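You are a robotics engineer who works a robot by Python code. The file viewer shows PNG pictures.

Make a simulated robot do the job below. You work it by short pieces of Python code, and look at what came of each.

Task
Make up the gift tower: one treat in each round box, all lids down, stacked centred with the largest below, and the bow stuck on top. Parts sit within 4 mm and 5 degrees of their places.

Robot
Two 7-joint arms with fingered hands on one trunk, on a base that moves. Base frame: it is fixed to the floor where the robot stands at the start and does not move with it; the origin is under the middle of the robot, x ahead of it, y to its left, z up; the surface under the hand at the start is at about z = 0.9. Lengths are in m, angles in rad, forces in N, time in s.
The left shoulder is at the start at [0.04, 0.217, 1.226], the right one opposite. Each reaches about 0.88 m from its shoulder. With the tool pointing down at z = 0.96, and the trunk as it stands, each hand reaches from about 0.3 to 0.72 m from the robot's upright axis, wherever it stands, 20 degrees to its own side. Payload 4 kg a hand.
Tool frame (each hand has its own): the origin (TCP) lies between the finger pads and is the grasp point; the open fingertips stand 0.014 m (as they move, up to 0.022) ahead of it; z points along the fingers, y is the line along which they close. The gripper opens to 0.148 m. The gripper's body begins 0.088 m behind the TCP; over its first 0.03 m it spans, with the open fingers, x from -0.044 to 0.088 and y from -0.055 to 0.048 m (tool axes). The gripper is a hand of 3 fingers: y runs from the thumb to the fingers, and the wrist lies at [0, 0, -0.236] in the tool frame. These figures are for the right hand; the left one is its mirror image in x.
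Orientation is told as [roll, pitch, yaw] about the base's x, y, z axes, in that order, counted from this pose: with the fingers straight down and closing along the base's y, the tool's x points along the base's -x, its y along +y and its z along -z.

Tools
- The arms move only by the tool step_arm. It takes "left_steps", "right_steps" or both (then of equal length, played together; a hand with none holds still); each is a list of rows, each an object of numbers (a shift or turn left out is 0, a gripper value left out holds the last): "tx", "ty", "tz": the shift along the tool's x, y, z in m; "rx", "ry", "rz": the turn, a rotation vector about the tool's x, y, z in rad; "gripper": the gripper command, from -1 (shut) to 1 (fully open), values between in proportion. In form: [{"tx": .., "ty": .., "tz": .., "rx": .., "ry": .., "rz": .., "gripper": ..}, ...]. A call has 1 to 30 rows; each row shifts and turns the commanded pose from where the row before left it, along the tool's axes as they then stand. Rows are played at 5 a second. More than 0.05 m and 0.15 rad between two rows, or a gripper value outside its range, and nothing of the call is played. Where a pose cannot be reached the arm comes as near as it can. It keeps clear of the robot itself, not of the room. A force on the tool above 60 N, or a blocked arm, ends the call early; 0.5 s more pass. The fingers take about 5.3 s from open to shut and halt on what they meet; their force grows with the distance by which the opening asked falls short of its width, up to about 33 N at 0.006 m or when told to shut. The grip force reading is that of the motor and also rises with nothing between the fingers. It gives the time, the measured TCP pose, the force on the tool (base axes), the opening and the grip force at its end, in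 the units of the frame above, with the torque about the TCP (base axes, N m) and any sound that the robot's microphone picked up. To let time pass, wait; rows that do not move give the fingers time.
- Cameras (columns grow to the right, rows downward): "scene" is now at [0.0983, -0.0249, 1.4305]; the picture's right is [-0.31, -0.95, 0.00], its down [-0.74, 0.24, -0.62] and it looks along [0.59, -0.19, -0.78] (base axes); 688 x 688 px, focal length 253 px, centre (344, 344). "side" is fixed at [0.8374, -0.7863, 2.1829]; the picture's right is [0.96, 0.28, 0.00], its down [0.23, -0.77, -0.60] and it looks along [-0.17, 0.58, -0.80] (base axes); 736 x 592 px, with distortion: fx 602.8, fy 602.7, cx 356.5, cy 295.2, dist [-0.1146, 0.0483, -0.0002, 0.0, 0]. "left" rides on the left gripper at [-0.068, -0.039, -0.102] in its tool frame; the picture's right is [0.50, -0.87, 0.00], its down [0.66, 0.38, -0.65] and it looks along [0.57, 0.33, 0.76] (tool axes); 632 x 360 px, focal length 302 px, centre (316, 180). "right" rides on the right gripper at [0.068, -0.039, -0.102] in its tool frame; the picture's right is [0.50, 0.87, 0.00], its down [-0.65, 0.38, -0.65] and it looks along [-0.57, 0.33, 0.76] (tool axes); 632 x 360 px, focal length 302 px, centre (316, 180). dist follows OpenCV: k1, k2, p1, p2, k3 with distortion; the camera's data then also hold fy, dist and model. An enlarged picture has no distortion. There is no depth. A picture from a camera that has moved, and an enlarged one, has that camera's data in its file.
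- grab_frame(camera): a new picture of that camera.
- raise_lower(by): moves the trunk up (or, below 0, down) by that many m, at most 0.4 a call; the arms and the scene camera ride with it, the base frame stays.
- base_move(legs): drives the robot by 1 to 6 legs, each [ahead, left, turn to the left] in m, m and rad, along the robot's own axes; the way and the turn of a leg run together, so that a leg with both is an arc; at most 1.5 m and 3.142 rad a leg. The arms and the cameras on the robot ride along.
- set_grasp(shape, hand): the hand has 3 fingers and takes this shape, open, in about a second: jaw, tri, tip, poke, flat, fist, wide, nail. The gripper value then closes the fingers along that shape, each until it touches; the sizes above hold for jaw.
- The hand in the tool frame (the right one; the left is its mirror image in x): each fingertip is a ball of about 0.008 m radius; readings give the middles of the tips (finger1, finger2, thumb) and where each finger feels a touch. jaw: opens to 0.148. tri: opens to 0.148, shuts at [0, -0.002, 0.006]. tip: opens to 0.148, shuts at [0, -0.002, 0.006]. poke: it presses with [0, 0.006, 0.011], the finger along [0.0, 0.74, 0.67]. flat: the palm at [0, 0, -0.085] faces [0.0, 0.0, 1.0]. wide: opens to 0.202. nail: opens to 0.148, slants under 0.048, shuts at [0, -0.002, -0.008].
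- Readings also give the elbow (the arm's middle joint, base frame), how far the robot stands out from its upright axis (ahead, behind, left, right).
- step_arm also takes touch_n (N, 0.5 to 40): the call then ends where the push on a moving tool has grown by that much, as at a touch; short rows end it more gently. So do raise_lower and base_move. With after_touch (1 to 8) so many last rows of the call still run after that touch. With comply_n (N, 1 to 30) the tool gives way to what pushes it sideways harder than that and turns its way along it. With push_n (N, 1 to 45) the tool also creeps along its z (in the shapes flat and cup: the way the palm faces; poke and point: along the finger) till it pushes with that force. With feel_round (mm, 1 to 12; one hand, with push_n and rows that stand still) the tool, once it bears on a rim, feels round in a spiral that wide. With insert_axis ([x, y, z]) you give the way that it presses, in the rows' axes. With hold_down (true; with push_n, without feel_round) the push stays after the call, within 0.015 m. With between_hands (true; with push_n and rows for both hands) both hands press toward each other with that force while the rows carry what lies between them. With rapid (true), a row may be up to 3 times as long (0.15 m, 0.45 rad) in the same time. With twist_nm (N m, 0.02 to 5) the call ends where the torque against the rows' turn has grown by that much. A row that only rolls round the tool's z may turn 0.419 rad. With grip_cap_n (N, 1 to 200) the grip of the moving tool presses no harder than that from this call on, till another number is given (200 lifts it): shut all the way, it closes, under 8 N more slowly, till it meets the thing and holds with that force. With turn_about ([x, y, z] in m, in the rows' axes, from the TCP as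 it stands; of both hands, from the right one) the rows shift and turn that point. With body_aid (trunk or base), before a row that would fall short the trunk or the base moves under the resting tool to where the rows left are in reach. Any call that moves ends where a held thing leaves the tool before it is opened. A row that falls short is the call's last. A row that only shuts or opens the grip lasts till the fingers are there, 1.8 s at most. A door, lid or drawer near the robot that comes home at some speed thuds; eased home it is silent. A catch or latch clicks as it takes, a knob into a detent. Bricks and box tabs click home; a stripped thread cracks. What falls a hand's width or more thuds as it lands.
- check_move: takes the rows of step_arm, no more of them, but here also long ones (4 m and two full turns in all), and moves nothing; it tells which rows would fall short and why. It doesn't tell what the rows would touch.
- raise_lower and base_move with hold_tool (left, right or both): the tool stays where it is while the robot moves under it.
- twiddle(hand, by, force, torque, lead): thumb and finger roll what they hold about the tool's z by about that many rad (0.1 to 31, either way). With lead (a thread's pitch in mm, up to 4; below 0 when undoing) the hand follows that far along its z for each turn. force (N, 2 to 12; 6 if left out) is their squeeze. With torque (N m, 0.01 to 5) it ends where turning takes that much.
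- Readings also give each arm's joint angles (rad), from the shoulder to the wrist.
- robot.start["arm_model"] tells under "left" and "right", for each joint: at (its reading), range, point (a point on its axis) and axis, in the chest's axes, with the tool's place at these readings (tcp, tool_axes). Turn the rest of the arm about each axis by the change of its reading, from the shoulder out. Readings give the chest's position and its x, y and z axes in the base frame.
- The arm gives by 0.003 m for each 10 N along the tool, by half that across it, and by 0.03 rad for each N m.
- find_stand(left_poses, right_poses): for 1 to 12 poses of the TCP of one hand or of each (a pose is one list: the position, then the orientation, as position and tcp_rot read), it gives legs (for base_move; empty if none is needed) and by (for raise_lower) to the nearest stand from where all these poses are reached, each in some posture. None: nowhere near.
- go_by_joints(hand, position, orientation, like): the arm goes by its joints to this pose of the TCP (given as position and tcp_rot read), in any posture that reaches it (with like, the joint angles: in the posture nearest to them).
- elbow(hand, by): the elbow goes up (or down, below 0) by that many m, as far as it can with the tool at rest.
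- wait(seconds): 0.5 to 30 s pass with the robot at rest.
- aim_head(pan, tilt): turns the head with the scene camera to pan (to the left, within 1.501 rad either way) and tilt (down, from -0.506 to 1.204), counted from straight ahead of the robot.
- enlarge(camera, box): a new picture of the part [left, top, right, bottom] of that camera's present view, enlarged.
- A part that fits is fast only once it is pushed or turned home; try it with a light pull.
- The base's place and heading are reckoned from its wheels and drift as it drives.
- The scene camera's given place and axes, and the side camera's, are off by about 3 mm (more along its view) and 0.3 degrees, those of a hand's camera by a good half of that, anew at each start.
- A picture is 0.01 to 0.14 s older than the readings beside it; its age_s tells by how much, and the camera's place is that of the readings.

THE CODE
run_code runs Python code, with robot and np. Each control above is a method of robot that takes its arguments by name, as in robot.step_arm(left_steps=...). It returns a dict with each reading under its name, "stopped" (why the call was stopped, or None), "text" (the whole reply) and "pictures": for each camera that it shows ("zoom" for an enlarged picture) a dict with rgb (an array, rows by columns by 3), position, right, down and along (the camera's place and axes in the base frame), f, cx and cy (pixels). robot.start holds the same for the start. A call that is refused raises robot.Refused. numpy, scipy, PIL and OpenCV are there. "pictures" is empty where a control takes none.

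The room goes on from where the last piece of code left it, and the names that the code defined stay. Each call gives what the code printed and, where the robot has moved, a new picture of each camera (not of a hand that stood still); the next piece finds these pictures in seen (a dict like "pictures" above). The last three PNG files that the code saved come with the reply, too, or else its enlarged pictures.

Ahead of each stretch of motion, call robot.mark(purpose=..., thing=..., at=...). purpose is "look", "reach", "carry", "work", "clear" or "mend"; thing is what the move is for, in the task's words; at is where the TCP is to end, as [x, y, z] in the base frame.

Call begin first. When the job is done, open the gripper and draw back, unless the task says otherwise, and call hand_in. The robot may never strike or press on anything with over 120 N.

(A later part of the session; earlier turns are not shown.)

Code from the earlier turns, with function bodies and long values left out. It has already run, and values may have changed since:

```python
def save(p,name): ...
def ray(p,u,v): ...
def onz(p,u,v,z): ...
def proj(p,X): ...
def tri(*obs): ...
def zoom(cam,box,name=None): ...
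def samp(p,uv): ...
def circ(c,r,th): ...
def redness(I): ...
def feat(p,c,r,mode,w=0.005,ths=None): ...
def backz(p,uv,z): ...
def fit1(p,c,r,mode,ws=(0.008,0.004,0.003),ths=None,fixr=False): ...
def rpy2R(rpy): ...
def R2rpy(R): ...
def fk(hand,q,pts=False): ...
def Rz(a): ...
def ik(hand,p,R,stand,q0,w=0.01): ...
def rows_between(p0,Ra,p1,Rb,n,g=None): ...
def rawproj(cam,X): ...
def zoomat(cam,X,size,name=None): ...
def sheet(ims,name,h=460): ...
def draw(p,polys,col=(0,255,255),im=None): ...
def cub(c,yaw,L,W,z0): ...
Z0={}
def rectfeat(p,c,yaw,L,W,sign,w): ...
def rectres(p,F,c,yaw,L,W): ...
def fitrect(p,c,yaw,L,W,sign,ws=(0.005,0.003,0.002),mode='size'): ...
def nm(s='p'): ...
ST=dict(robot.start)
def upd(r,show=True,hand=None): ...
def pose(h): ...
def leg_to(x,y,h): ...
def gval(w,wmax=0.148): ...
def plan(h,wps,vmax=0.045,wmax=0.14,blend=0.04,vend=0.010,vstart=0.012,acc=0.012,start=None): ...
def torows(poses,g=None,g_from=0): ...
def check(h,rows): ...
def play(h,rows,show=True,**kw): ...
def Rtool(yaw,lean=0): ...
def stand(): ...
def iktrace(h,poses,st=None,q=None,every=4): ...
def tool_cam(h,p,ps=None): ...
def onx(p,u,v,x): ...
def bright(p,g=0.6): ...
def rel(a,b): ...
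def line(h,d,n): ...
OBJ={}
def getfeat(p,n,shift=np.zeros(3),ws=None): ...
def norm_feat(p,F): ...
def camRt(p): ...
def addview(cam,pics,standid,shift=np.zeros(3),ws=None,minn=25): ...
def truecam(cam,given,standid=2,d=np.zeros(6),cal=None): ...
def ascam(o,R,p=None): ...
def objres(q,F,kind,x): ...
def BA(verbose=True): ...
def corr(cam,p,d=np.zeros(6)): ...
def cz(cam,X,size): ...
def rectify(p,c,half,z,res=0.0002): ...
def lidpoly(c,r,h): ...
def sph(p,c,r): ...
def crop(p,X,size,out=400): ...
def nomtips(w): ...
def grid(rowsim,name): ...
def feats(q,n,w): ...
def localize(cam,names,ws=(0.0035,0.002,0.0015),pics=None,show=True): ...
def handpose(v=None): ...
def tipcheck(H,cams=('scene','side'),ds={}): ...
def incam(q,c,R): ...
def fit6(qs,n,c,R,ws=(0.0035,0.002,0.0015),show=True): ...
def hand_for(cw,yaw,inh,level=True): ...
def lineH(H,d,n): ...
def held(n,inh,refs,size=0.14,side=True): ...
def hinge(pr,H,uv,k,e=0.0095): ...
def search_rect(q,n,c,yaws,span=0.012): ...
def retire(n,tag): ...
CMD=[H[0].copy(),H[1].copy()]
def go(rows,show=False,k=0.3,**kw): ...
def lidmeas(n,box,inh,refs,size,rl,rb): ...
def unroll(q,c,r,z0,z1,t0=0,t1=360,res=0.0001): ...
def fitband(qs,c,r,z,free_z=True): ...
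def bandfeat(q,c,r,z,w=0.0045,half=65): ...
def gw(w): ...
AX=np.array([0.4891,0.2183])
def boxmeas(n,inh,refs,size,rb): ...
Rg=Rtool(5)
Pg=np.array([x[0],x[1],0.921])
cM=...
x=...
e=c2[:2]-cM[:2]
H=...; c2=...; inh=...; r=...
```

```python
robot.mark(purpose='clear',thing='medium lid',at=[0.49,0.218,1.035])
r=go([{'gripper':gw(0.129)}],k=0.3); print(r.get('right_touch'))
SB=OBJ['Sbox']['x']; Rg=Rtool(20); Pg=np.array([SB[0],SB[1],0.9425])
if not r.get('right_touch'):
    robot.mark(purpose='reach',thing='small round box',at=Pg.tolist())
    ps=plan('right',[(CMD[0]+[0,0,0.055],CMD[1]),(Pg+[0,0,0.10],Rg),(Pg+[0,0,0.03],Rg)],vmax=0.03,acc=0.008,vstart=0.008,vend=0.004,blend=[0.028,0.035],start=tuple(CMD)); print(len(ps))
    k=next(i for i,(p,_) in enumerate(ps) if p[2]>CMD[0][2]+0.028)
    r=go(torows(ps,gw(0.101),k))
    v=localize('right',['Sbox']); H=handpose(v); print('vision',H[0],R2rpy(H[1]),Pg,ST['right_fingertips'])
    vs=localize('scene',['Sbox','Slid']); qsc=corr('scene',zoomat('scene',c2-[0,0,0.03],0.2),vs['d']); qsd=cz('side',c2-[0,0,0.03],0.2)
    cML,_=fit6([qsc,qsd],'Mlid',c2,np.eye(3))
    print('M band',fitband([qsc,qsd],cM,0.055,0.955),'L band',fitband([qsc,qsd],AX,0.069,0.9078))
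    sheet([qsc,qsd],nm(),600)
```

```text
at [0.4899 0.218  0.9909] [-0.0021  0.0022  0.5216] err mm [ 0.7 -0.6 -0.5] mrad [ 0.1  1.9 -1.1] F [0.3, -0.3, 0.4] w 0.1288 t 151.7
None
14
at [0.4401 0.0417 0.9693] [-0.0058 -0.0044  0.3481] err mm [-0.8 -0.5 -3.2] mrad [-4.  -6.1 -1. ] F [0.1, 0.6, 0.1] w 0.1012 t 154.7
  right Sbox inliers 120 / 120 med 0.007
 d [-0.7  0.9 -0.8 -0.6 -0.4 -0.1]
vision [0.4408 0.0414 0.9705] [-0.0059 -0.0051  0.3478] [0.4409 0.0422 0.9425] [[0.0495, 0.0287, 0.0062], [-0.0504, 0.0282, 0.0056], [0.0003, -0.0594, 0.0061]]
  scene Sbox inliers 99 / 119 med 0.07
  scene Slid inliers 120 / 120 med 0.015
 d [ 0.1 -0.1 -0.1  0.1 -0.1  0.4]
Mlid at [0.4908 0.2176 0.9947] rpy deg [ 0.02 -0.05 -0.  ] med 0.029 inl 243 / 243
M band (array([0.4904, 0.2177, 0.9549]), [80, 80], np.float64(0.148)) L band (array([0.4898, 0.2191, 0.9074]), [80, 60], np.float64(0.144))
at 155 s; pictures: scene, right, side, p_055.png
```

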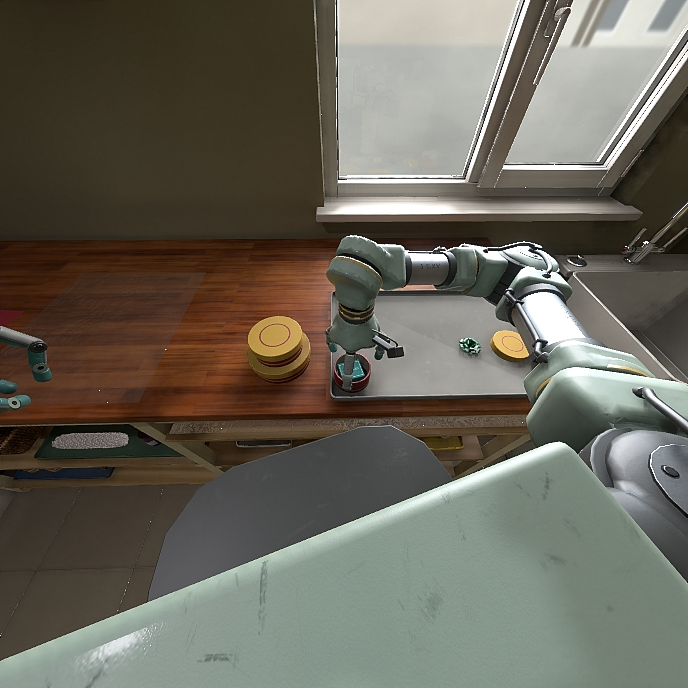

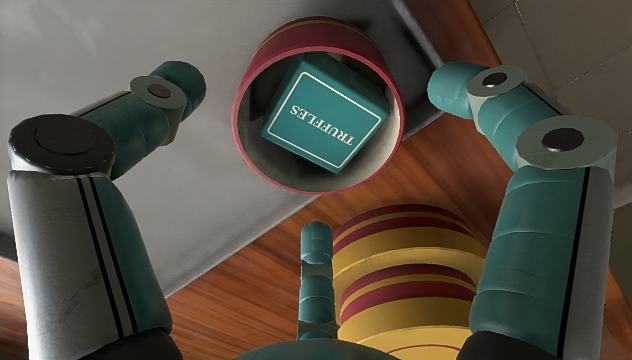

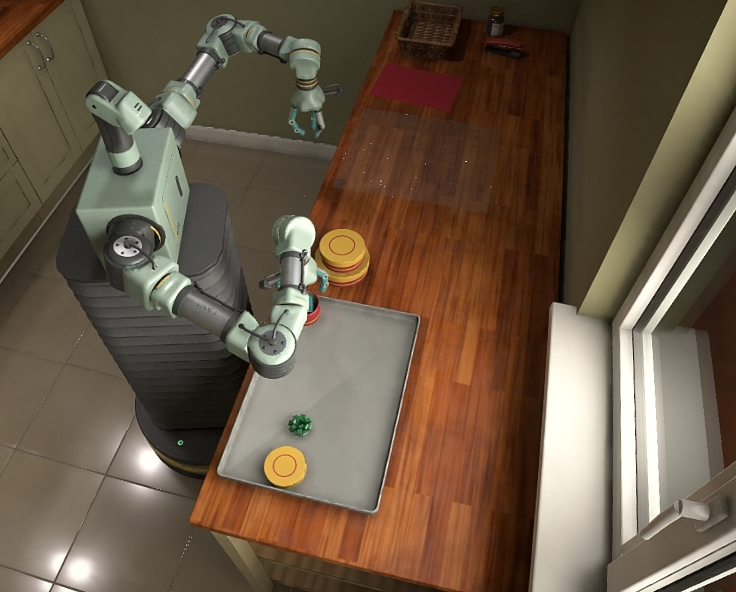

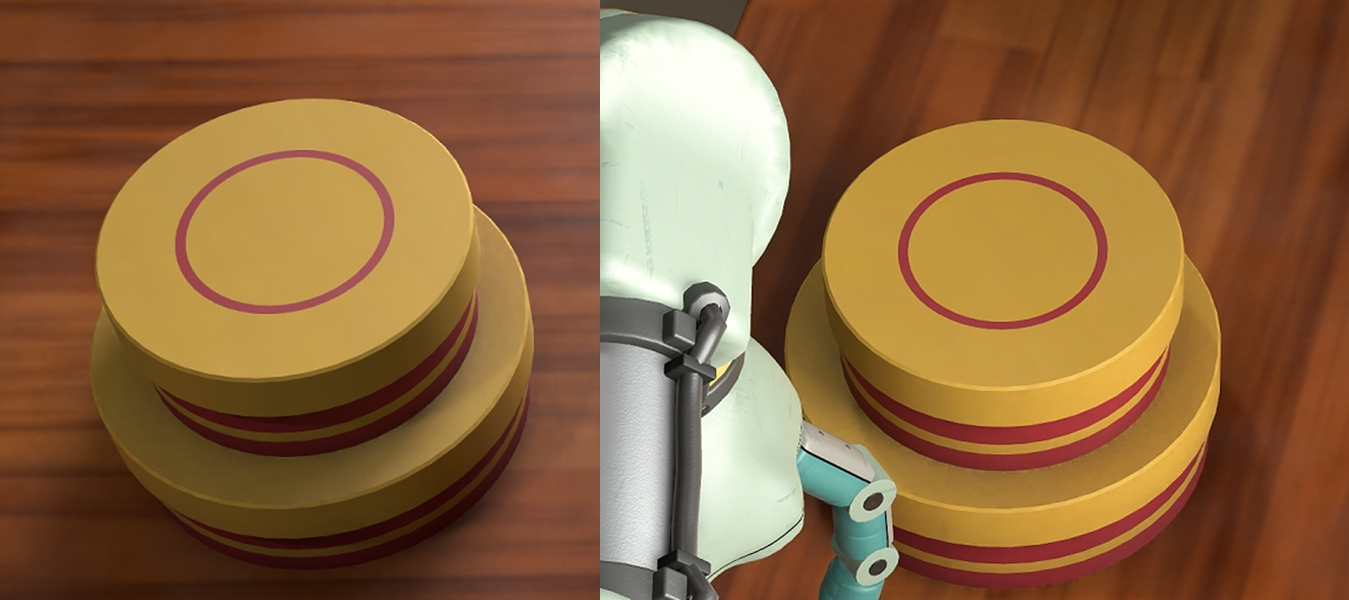

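```python
OBJ['Mlid']['x'][:3]=cML; AX=np.array([0.4901,0.2181])
_loc=localize
def localize(cam,names,**kw):
    if not names: return dict(d=np.array([0,-0.1,-0.2,0,-0.1,0.2])*1e-3)
    return _loc(cam,names,**kw)
r=go(lineH(CMD,[0,0.0003,Pg[2]-H[0][2]],6),touch_n=3)
if not r['stopped']:
    r=go([{'gripper':-1},{},{}],grip_cap_n=10); print(ST['right_fingertips'],r.get('right_touch'),ST['right_gripper_force'])
    H=handpose(); qr=cz('right',SB[:3],0.12)
    c,Ro=fit6([qr],'Sbox',SB[:3],np.eye(3)); inh=(H[1].T@(c+[0,0,0.0007]-H[0]),H[1].T); print(inh[0])
    if r.get('right_touch') and all(t is not None for t in r['right_touch']):
        retire('Sbox','1')
        Ph,Rh=hand_for([AX[0],AX[1],1.0386+0.009],30,inh)
        robot.mark(purpose='carry',thing='small round box',at=(Ph-[0,0,0.009]).tolist())
        ps=plan('right',[(CMD[0]+[0.002,0,0.135],CMD[1]),(Ph+[0,0,0.036],Rh),(Ph,Rh)],vmax=0.028,acc=0.006,vstart=0.006,vend=0.003,blend=[0.05,0.022],start=tuple(CMD)); print(len(ps))
        r=go(torows(ps))
        H,c2,Ro2,qs=boxmeas('Sbox',inh,[],0.2,0.041); print('M band',fitband(qs[1:],cM,0.055,0.955))
```

```text
at [0.4412 0.0432 0.9424] [-0.005  -0.0038  0.3488] err mm [ 0.5  0.9 -1.1] mrad [-2.2 -3.4  0.1] F [-0.2, -0.7, 0.9] w 0.1012 t 156.3
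at [0.4408 0.0429 0.942 ] [-0.0047 -0.004   0.3488] err mm [-0.   0.3 -1.2] mrad [-1.2 -2.5  0. ] F [-0.2, 0.5, 0.0] w 0.0794 t 158.5
[[0.038, 0.0214, 0.0057], [-0.0387, 0.0217, 0.0059], [-0.0001, -0.0508, 0.0062]] [[0.0342, 0.0195, 0.0067], [-0.034, 0.0181, 0.0057], [0.0003, -0.0457, 0.0066]] 11.0
Sbox at [0.4425 0.0387 0.9469] rpy deg [-0.14 -0.57  0.  ] med 0.059 inl 119 / 123
[-0.0002 -0.0045 -0.0056]
17
at [0.4871 0.2226 1.0441] [ 0.0003 -0.002   0.5194] err mm [-0.5  0.7  2.1] mrad [ 3.4  4.3 -4.2] F [0.6, 1.1, 0.3] w 0.0794 t 162.1
Sbox at [0.4894 0.2186 1.0492] rpy deg [ 0.47 -0.44 -0.  ] med 0.067 inl 120 / 123
 in hand [-0.     -0.0046 -0.0051]
Sbox at [0.4898 0.2176 1.0504] rpy deg [0.47 0.16 0.  ] med 0.194 inl 122 / 237
 off axis mm [-0.29 -0.52]
 band (array([0.4898, 0.2171, 1.0143]), [57, 49], np.float64(0.107))
M band (array([0.4905, 0.2178, 0.9547]), [80, 76], np.float64(0.153))
at 162 s; pictures: scene, right, side, p_056.png
```

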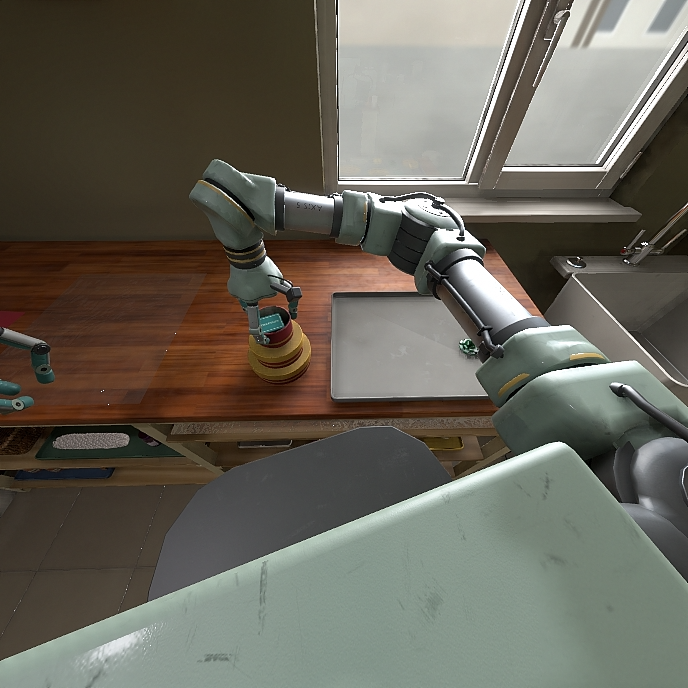

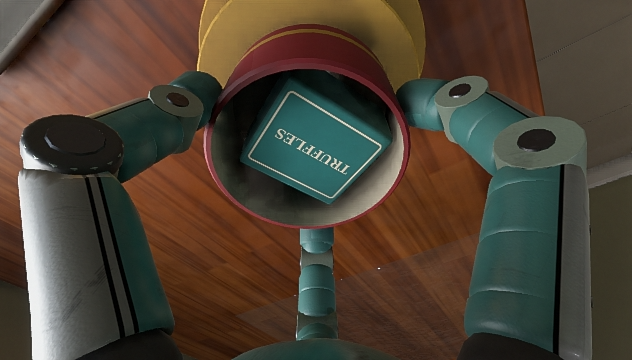

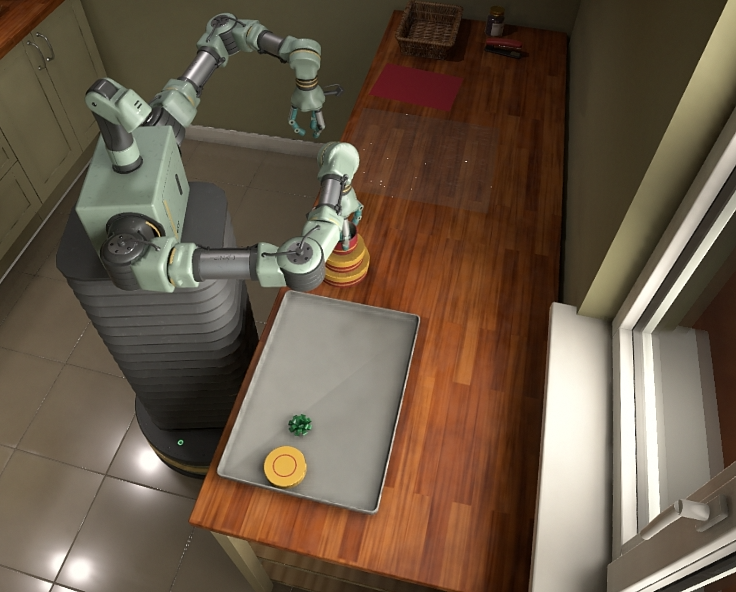

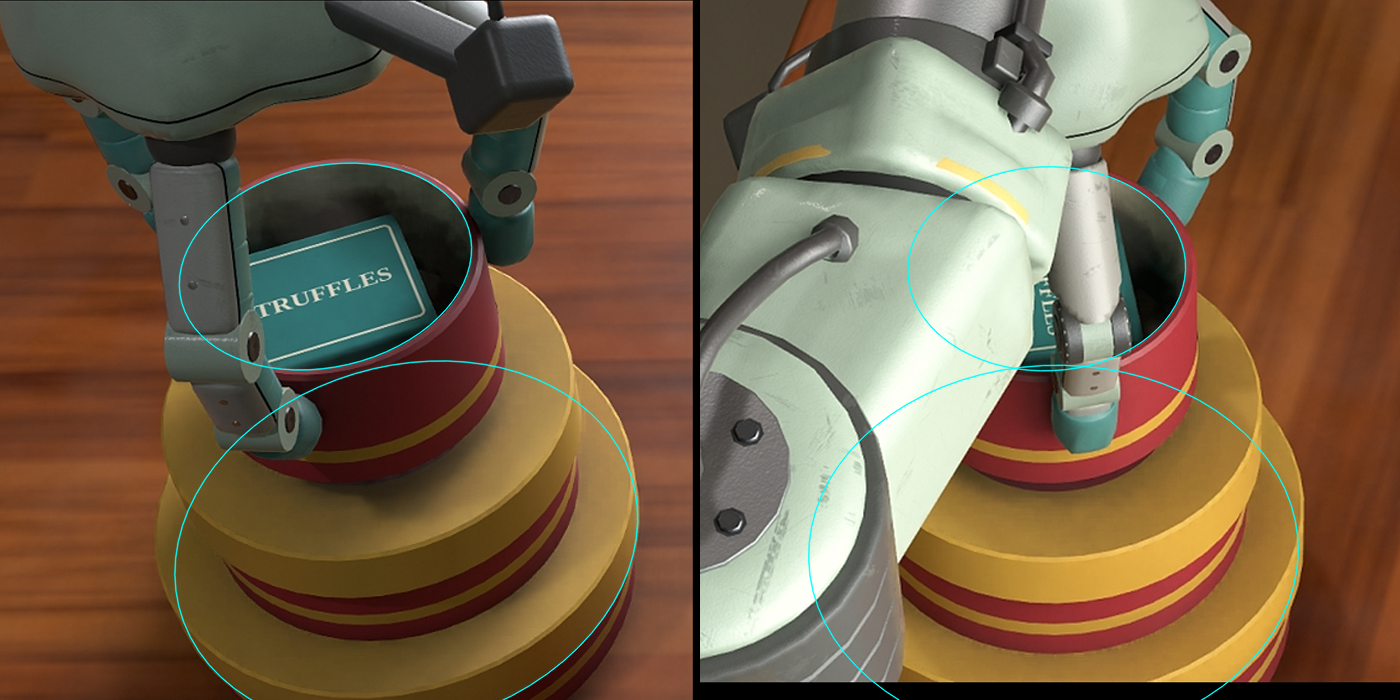

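```python
r=go(lineH(CMD,[0,0.0005,-0.008],3)+lineH(CMD,[0,0,-0.009],4),touch_n=3.5)
H,c2,Ro2,qs=boxmeas('Sbox',inh,[],0.2,0.041)
if r['stopped'] and np.linalg.norm(c2[:2]-AX)<0.0016:
    robot.mark(purpose='clear',thing='small round box',at=[0.488,0.222,1.08])
    r=go([{'gripper':gw(0.103)}],k=0.3); print(r.get('right_touch'),ST['right_fingertips'])
    H,c2,Ro2,qs=boxmeas('Sbox',inh,[],0.2,0.041); print('M band',fitband(qs[1:],cM,0.055,0.955))
```

```text
STOPPED stopped in row 7 (right hand): the force on the tool changed by as much as was asked; the commanded pose now lies on the row's line, as far along as the tool got
at [0.4873 0.2232 1.0317] [-0.0015 -0.0024  0.5212] err mm [-0.2  0.6  0. ] mrad [ 1.   1.8 -1.2] F [0.4, 0.5, 0.3] w 0.0793 t 164.1
Sbox at [0.4897 0.2193 1.0371] rpy deg [ 0.11 -0.59 -0.  ] med 0.063 inl 119 / 123
 in hand [-0.0001 -0.0045 -0.0054]
Sbox at [0.4905 0.2182 1.0382] rpy deg [ 0.11 -0.01 -0.  ] med 0.253 inl 113 / 239
 off axis mm [0.35 0.08]
 band (array([0.4904, 0.2176, 1.0021]), [57, 50], np.float64(0.106))
at [0.4873 0.2232 1.0317] [-0.0002 -0.003   0.5213] err mm [-0.1  0.4 -0. ] mrad [ 2.1  1.4 -0.7] F [1.0, 0.3, -0.4] w 0.1007 t 165.6
None [[0.0506, 0.0306, 0.0058], [-0.051, 0.0293, 0.0061], [0.0005, -0.0593, 0.0061]]
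Sbox at [0.4895 0.219  1.0379] rpy deg [-0.09  0.16 -0.  ] med 0.066 inl 120 / 123
 in hand [ 0.0002 -0.0047 -0.0062]
Sbox at [0.4904 0.218  1.0384] rpy deg [-0.01  0.02  0.  ] med 0.135 inl 129 / 242
 off axis mm [ 0.29 -0.06]
 band (array([0.4906, 0.218 , 1.0017]), [59, 46], np.float64(0.105))
M band (array([0.4905, 0.2176, 0.9545]), [80, 72], np.float64(0.148))
at 166 s; pictures: scene, right, side, p_057.png, p_058.png
```

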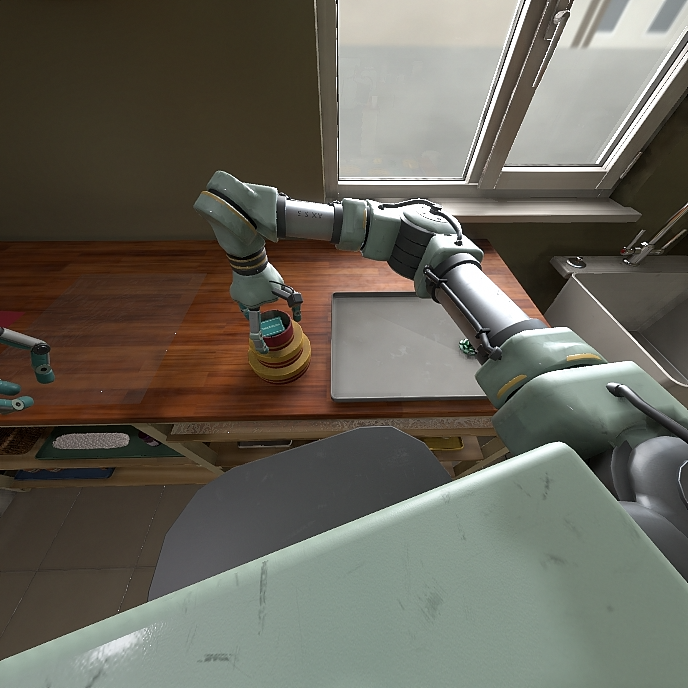

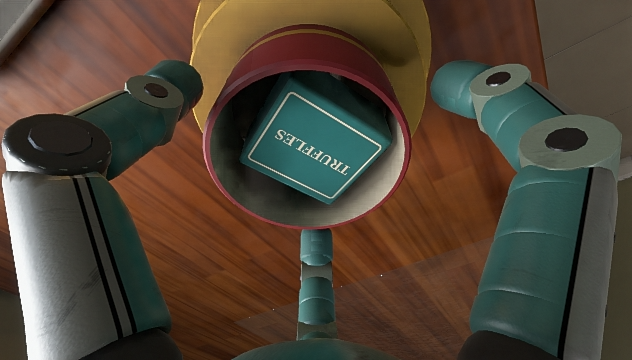

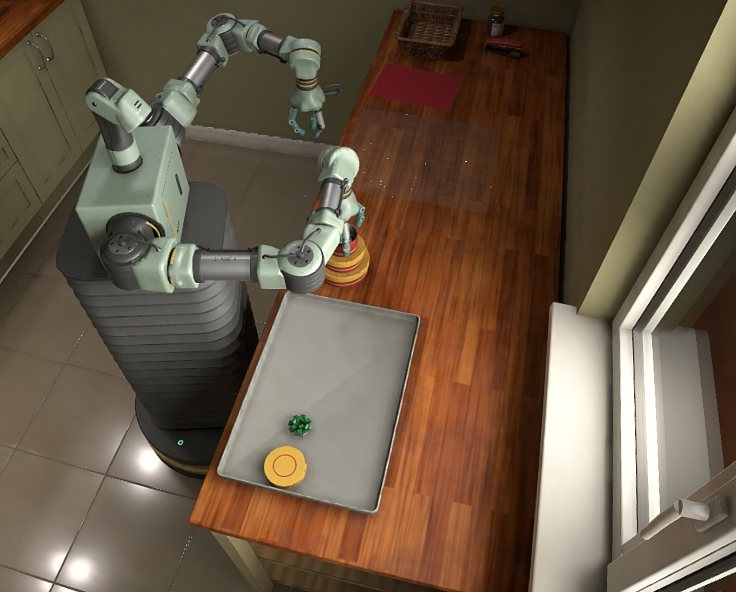

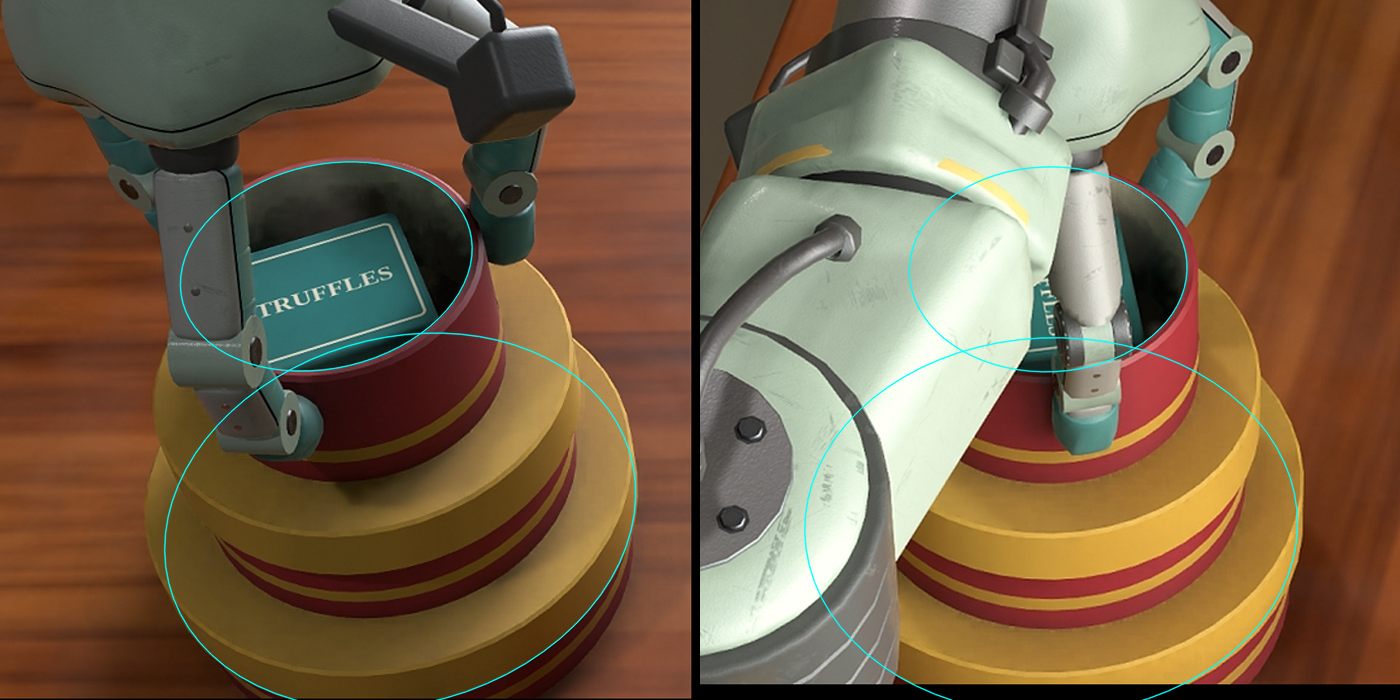

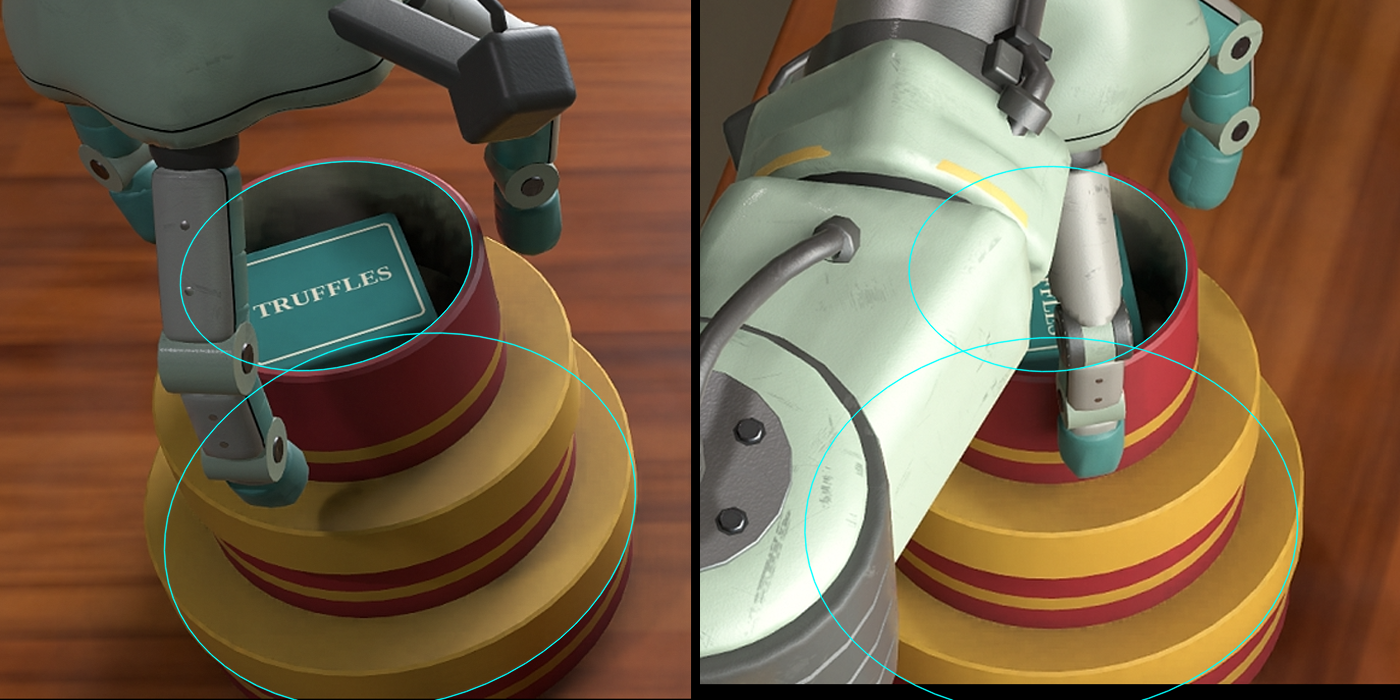

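```python
x=OBJ['Slid']['x']; Rg=Rtool(60); Pg=np.array([x[0],x[1],0.9212])
robot.mark(purpose='reach',thing='small lid',at=Pg.tolist())
ps=plan('right',[(CMD[0]+[0,0,0.072],CMD[1]),(Pg+[0,0,0.10],Rg),(Pg+[0,0,0.03],Rg)],vmax=0.044,acc=0.008,vstart=0.008,vend=0.004,blend=[0.034,0.045],start=tuple(CMD)); print(len(ps))
r=go(torows(ps))
v=localize('right',['Slid']); H=handpose(v); print('vision',H[0],R2rpy(H[1]),Pg,ST['right_fingertips'])
vs=localize('scene',[]); qsc=corr('scene',zoomat('scene',c2-[0,0,0.05],0.22),vs['d']); qsd=cz('side',c2-[0,0,0.05],0.22)
cS,_=fit6([qsc,qsd],'Sbox',c2,np.eye(3))
print('S band',fitband([qsc,qsd],cS,0.041,1.002),'M band',fitband([qsc,qsd],cM,0.055,0.955),'L band',fitband([qsc,qsd],AX,0.069,0.9078))
b=search_rect(qsc,'truf',[cS[0],cS[1],1.0275],np.radians(np.arange(105,130,1.0)),0.007); fit6([qsc,qsd],'truf',b[1],Rz(b[2]),ws=(0.002,0.0015))
sheet([qsc,qsd],nm(),600)
BW=np.array([0.539,-0.261,0.915]); qb1=corr('right',zoomat('right',BW,0.08),v['d']); qb0=corr('side',Z0['bow']['side'])
sheet([rectify(qb1,BW,0.045,0.915,0.00015),rectify(qb0,BW,0.045,0.915,0.00015)],nm(),600)
```

```text
22
at [ 0.5435 -0.3692  0.9503] [ 0.0014 -0.0029  1.0467] err mm [ 1.9 -2.7 -0.9] mrad [ 3.3 -0.2 -0.4] F [0.0, -1.2, 0.5] w 0.1008 t 170.9
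  right Slid inliers 120 / 120 med 0.014
 d [1.  0.2 1.  0.1 0.6 0.1]
vision [ 0.5424 -0.3684  0.9497] [ 0.0018 -0.0026  1.0471] [ 0.5415 -0.3665  0.9212] [[0.0506, 0.0306, 0.0058], [-0.051, 0.0293, 0.0061], [0.0005, -0.0593, 0.0061]]
Sbox at [0.4904 0.218  1.0385] rpy deg [ 0.06  0.02 -0.  ] med 0.068 inl 242 / 243
S band (array([0.4904, 0.2179, 1.0019]), [80, 80], np.float64(0.151)) M band (array([0.4905, 0.2175, 0.9547]), [80, 80], np.float64(0.167)) L band (array([0.4897, 0.2183, 0.9078]), [80, 80], np.float64(0.162))
truf at [0.4892 0.2209 1.0274] rpy deg [ -0.05  -0.02 116.02] med 0.023 inl 123 / 123
at 171 s; pictures: scene, right, side, p_059.png, p_060.png
```

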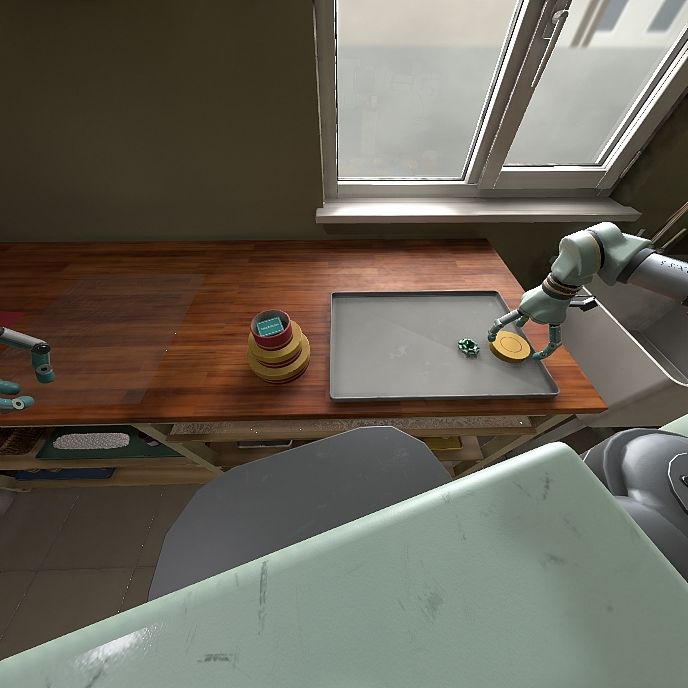

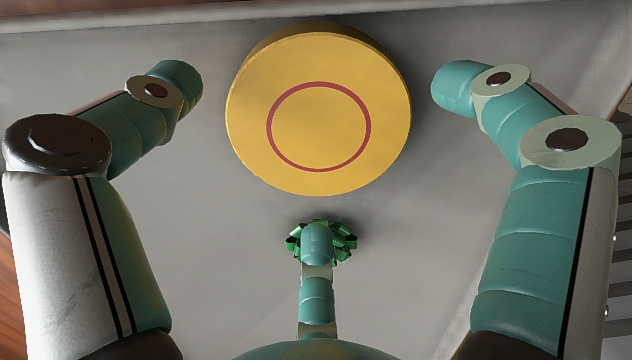

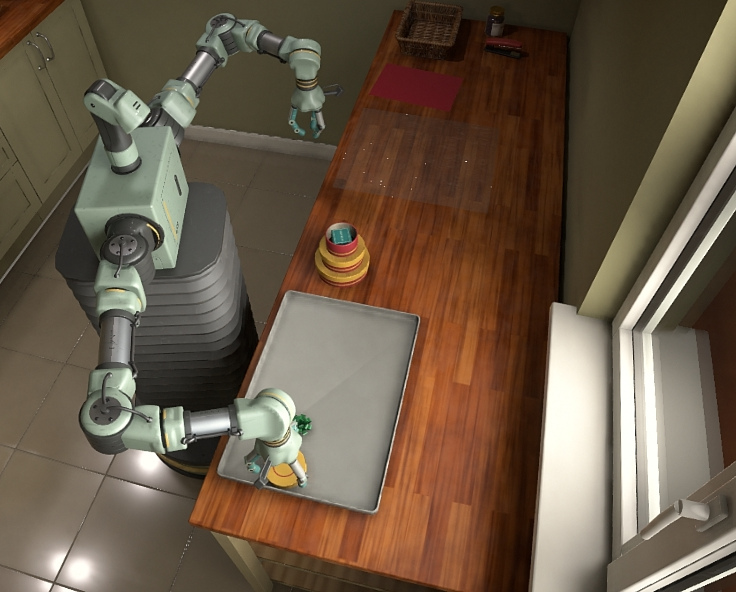

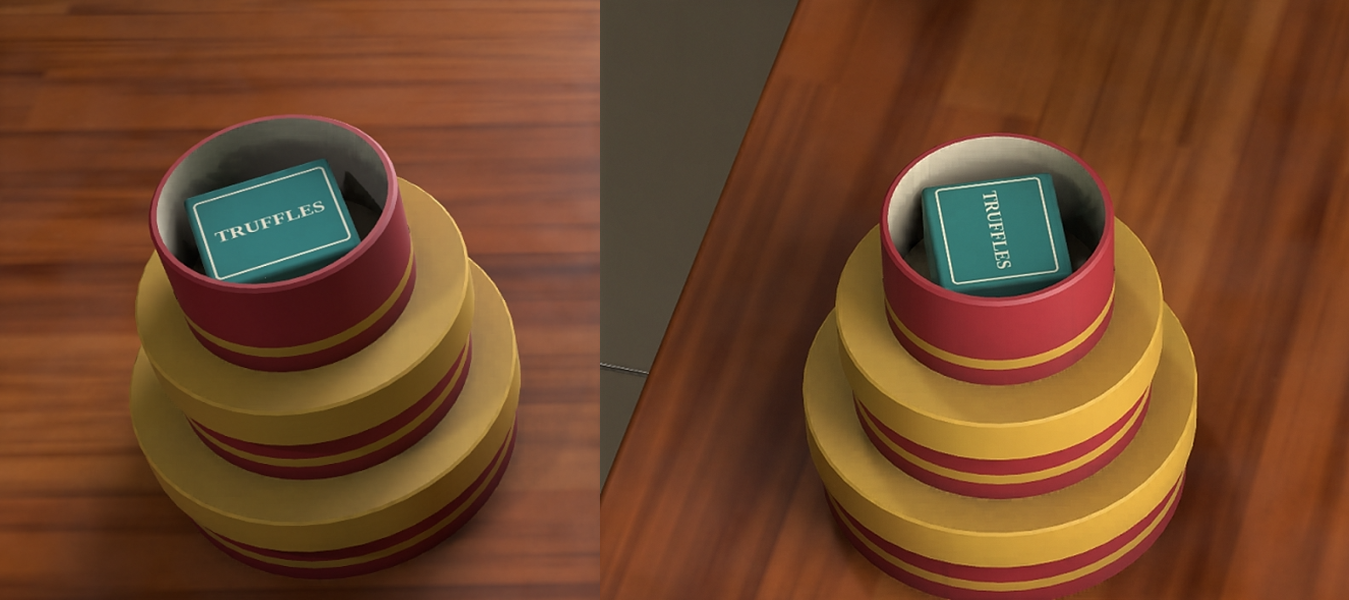

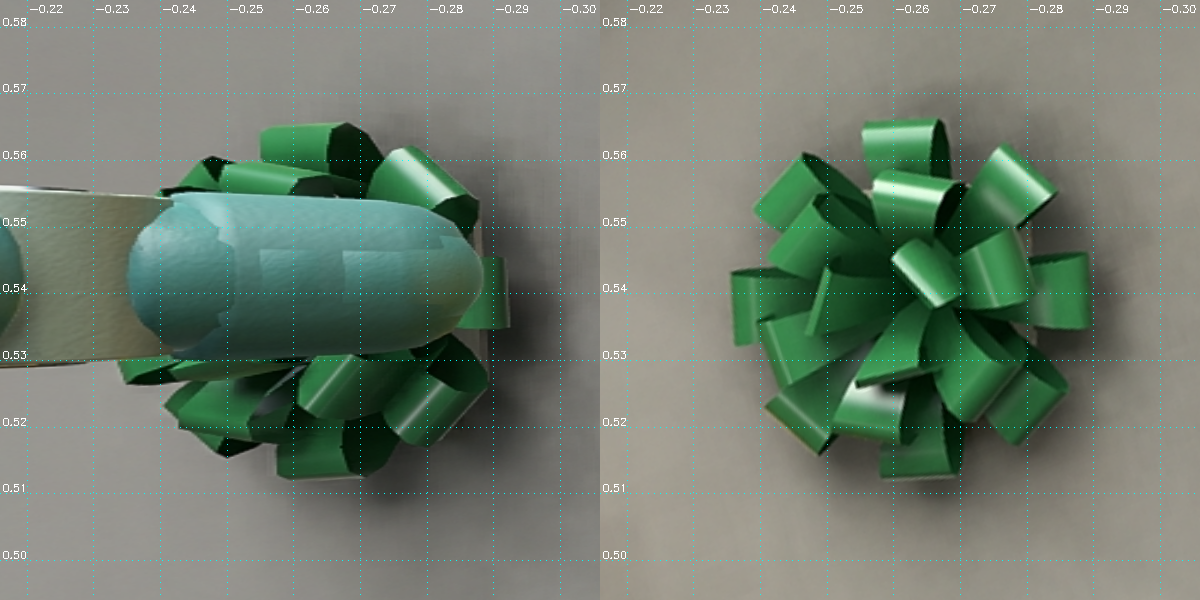

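```python
OBJ['Sbox']['x'][:3]=cS
r=go(lineH(CMD,[-0.0006,0.0012,-0.005],1)+lineH(CMD,[0,0,Pg[2]-H[0][2]+0.005],5),touch_n=3)
if not r['stopped']:
    r=go([{'gripper':-1},{},{}],grip_cap_n=10); print(ST['right_fingertips'],r.get('right_touch'),ST['right_gripper_force'])
    H=handpose(); x=OBJ['Slid']['x']; qr=cz('right',x[:3],0.1); c=fit1(qr,x[:3],x[3],'ring')[0]
    c,Ro=fit6([qr],'Slid',c,np.eye(3)); inh=(H[1].T@(c-H[0]),H[1].T@Ro); print(inh[0])
    if r.get('right_touch') and all(t is not None for t in r['right_touch']):
        retire('Slid','0')
        Ph,Rh=hand_for([cS[0],cS[1],cS[2]+0.030],30,inh)
        robot.mark(purpose='carry',thing='small lid',at=(Ph-[0,0,0.027]).tolist())
        ps=plan('right',[(CMD[0]+[0,0.003,0.115],CMD[1]),(Ph+[0,0,0.042],Rh),(Ph,Rh)],vmax=0.04,acc=0.007,vstart=0.006,vend=0.003,blend=[0.06,0.025],start=tuple(CMD)); print(len(ps))
        r=go(torows(ps))
        H,inh,c2,Ro,Ro2,qs=lidmeas('Slid','Sbox',inh,[],0.17,0.045,0.041); print('S band',fitband(qs[1:],cS,0.041,1.002))
```

```text
at [ 0.5417 -0.3661  0.9198] [ 0.0011 -0.0018  1.0488] err mm [ 0.2  0.  -2.7] mrad [1.1 0.1 1.8] F [-0.8, 0.3, -0.4] w 0.1008 t 172.6
at [ 0.5418 -0.3663  0.9197] [ 0.0009 -0.0015  1.0489] err mm [ 0.2 -0.1 -1.9] mrad [0.4 0.1 1.3] F [0.3, -0.2, -0.5] w 0.0864 t 174.4
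[[0.0446, 0.0257, 0.0061], [-0.0434, 0.0231, 0.0053], [0.0, -0.0523, 0.0061]] [[0.0403, 0.0219, 0.0061], [-0.0386, 0.0224, 0.0061], [0.0011, -0.0471, 0.0056]] 9.3
Slid at [ 0.5423 -0.3683  0.9228] rpy deg [0.18 0.02 0.  ] med 0.011 inl 123 / 123
[ 0.0015 -0.0015 -0.0031]
24
at [0.4896 0.2209 1.0656] [-0.0043  0.0012  0.5248] err mm [-1.4  0.9  0.2] mrad [-2.9 -1.5  1.2] F [-0.2, 0.3, -1.0] w 0.0859 t 180.0
Slid at [0.489  0.2193 1.0686] rpy deg [-0.21 -0.1   0.  ] med 0.01 inl 123 / 123
 in hand [ 0.0013 -0.0011 -0.003 ] change [-0.0002  0.0004  0.    ]
Slid at [0.489  0.2195 1.0696] rpy deg [-0.3  -0.03  0.  ] med 0.523 inl 111 / 241
   scene [0.489  0.2195 1.0696] 0.0 0.051
   side [0.4909 0.2173 1.0696] -0.00188 1.178
 lid - box (mm) [-1.37  1.43 31.13]
S band (array([0.4903, 0.218 , 1.002 ]), [80, 73], np.float64(0.145))
at 180 s; pictures: scene, right, side, p_061.png
```

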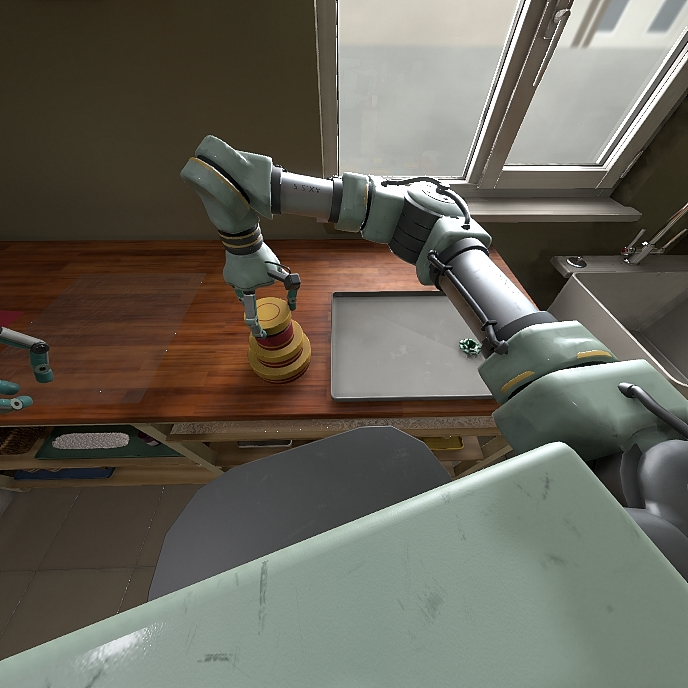

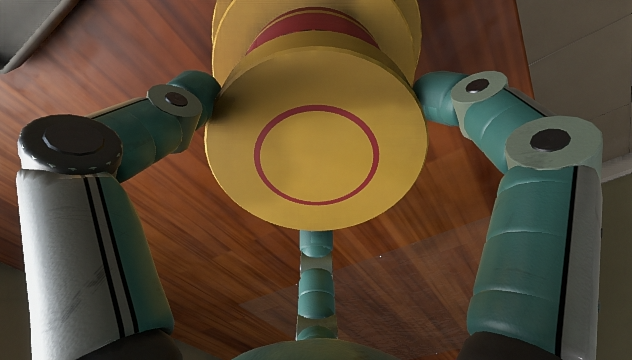

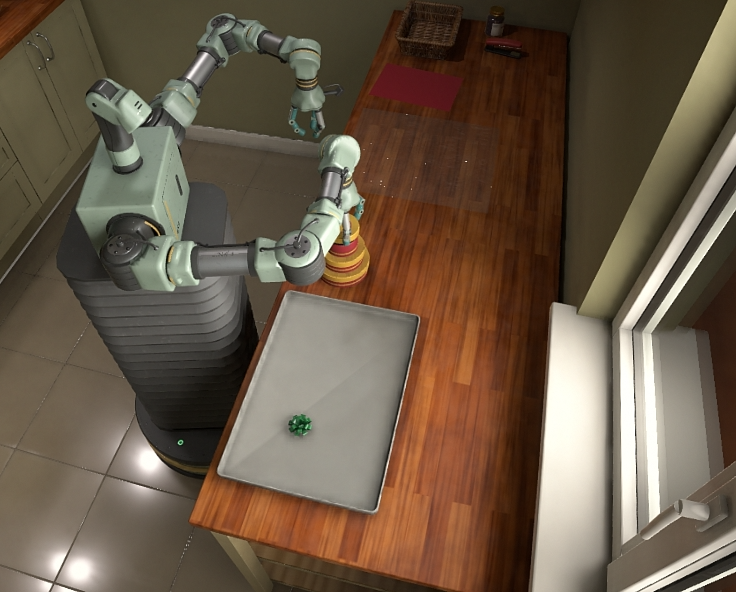

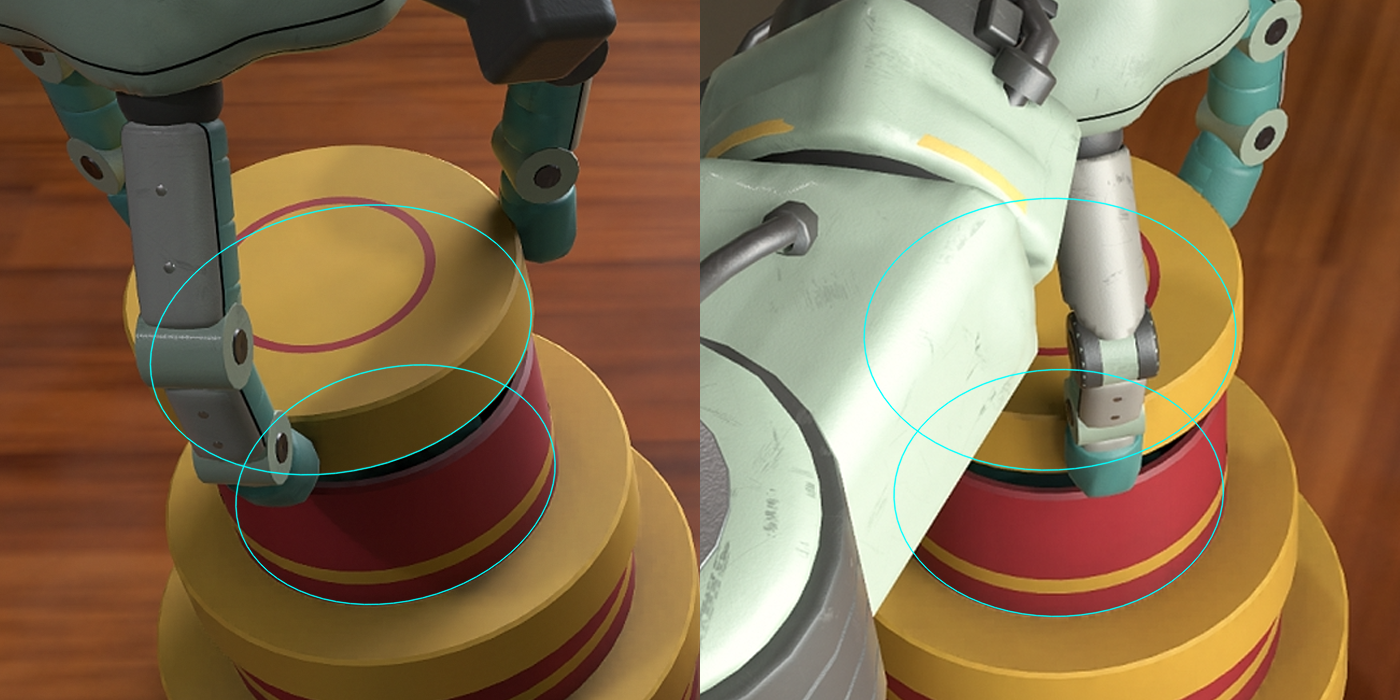

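```python
r=go(lineH(CMD,[0.0008,-0.0007,-0.008],3))
H,inh,c2,Ro,Ro2,qs=lidmeas('Slid','Sbox',inh,[],0.17,0.045,0.041)
e=c2[:2]-cS[:2]
if np.linalg.norm(e)<0.0016:
    k=0.6 if np.linalg.norm(e)>0.0005 else 0
    r=go(lineH(CMD,[-k*e[0],-k*e[1],-0.0005],1)+lineH(CMD,[0,0,-0.005],2)+lineH(CMD,[0,0,-0.020],6),touch_n=5)
    H,inh,c2,Ro,Ro2,qs=lidmeas('Slid','Sbox',inh,[],0.17,0.045,0.041); print('S band',fitband(qs[1:],cS,0.041,1.002),'M band',fitband(qs[1:],cM,0.055,0.955))
```

```text
at [0.4923 0.2197 1.0568] [-0.0034  0.0001  0.5244] err mm [ 0.9  0.1 -0.7] mrad [-0.8 -1.6  0.5] F [-1.1, 0.6, -1.1] w 0.0859 t 181.1
Slid at [0.4915 0.2183 1.0598] rpy deg [-0.19 -0.1   0.  ] med 0.011 inl 123 / 123
 in hand [ 0.0014 -0.0009 -0.003 ] change [ 0.0001  0.0002 -0.    ]
Slid at [0.491  0.2184 1.0626] rpy deg [-0.26 -0.06  0.  ] med 0.68 inl 98 / 240
   scene [0.491  0.2185 1.0626] 4e-05 0.052
   side [0.4919 0.2168 1.0626] -0.00099 1.443
 lid - box (mm) [ 0.63  0.37 24.13]
STOPPED stopped in row 9 (right hand): the force on the tool changed by as much as was asked; the commanded pose now lies on the row's line, as far along as the tool got
at [0.4912 0.2193 1.0377] [-0.0056  0.0012  0.5255] err mm [-0.  -0.1  0. ] mrad [-3.  -1.3  1.4] F [0.5, -0.2, 1.2] w 0.0858 t 183.5
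Slid at [0.4904 0.2177 1.0412] rpy deg [-0.   -0.16  0.  ] med 0.012 inl 123 / 123
 in hand [ 0.0015 -0.0011 -0.0035] change [ 0.0001 -0.0002 -0.0004]
Slid at [0.4903 0.2178 1.0425] rpy deg [-0.09  0.04  0.  ] med 0.426 inl 110 / 242
   scene [0.4903 0.2178 1.0425] 1e-05 0.03
   side [0.493  0.2162 1.0425] -0.00149 1.211
 lid - box (mm) [-0.13 -0.25  3.96]
S band (array([0.4903, 0.2184, 1.0018]), [57, 51], np.float64(0.123)) M band (array([0.4904, 0.2177, 0.9546]), [80, 74], np.float64(0.154))
at 184 s; pictures: scene, right, side, p_062.png, p_063.png
```

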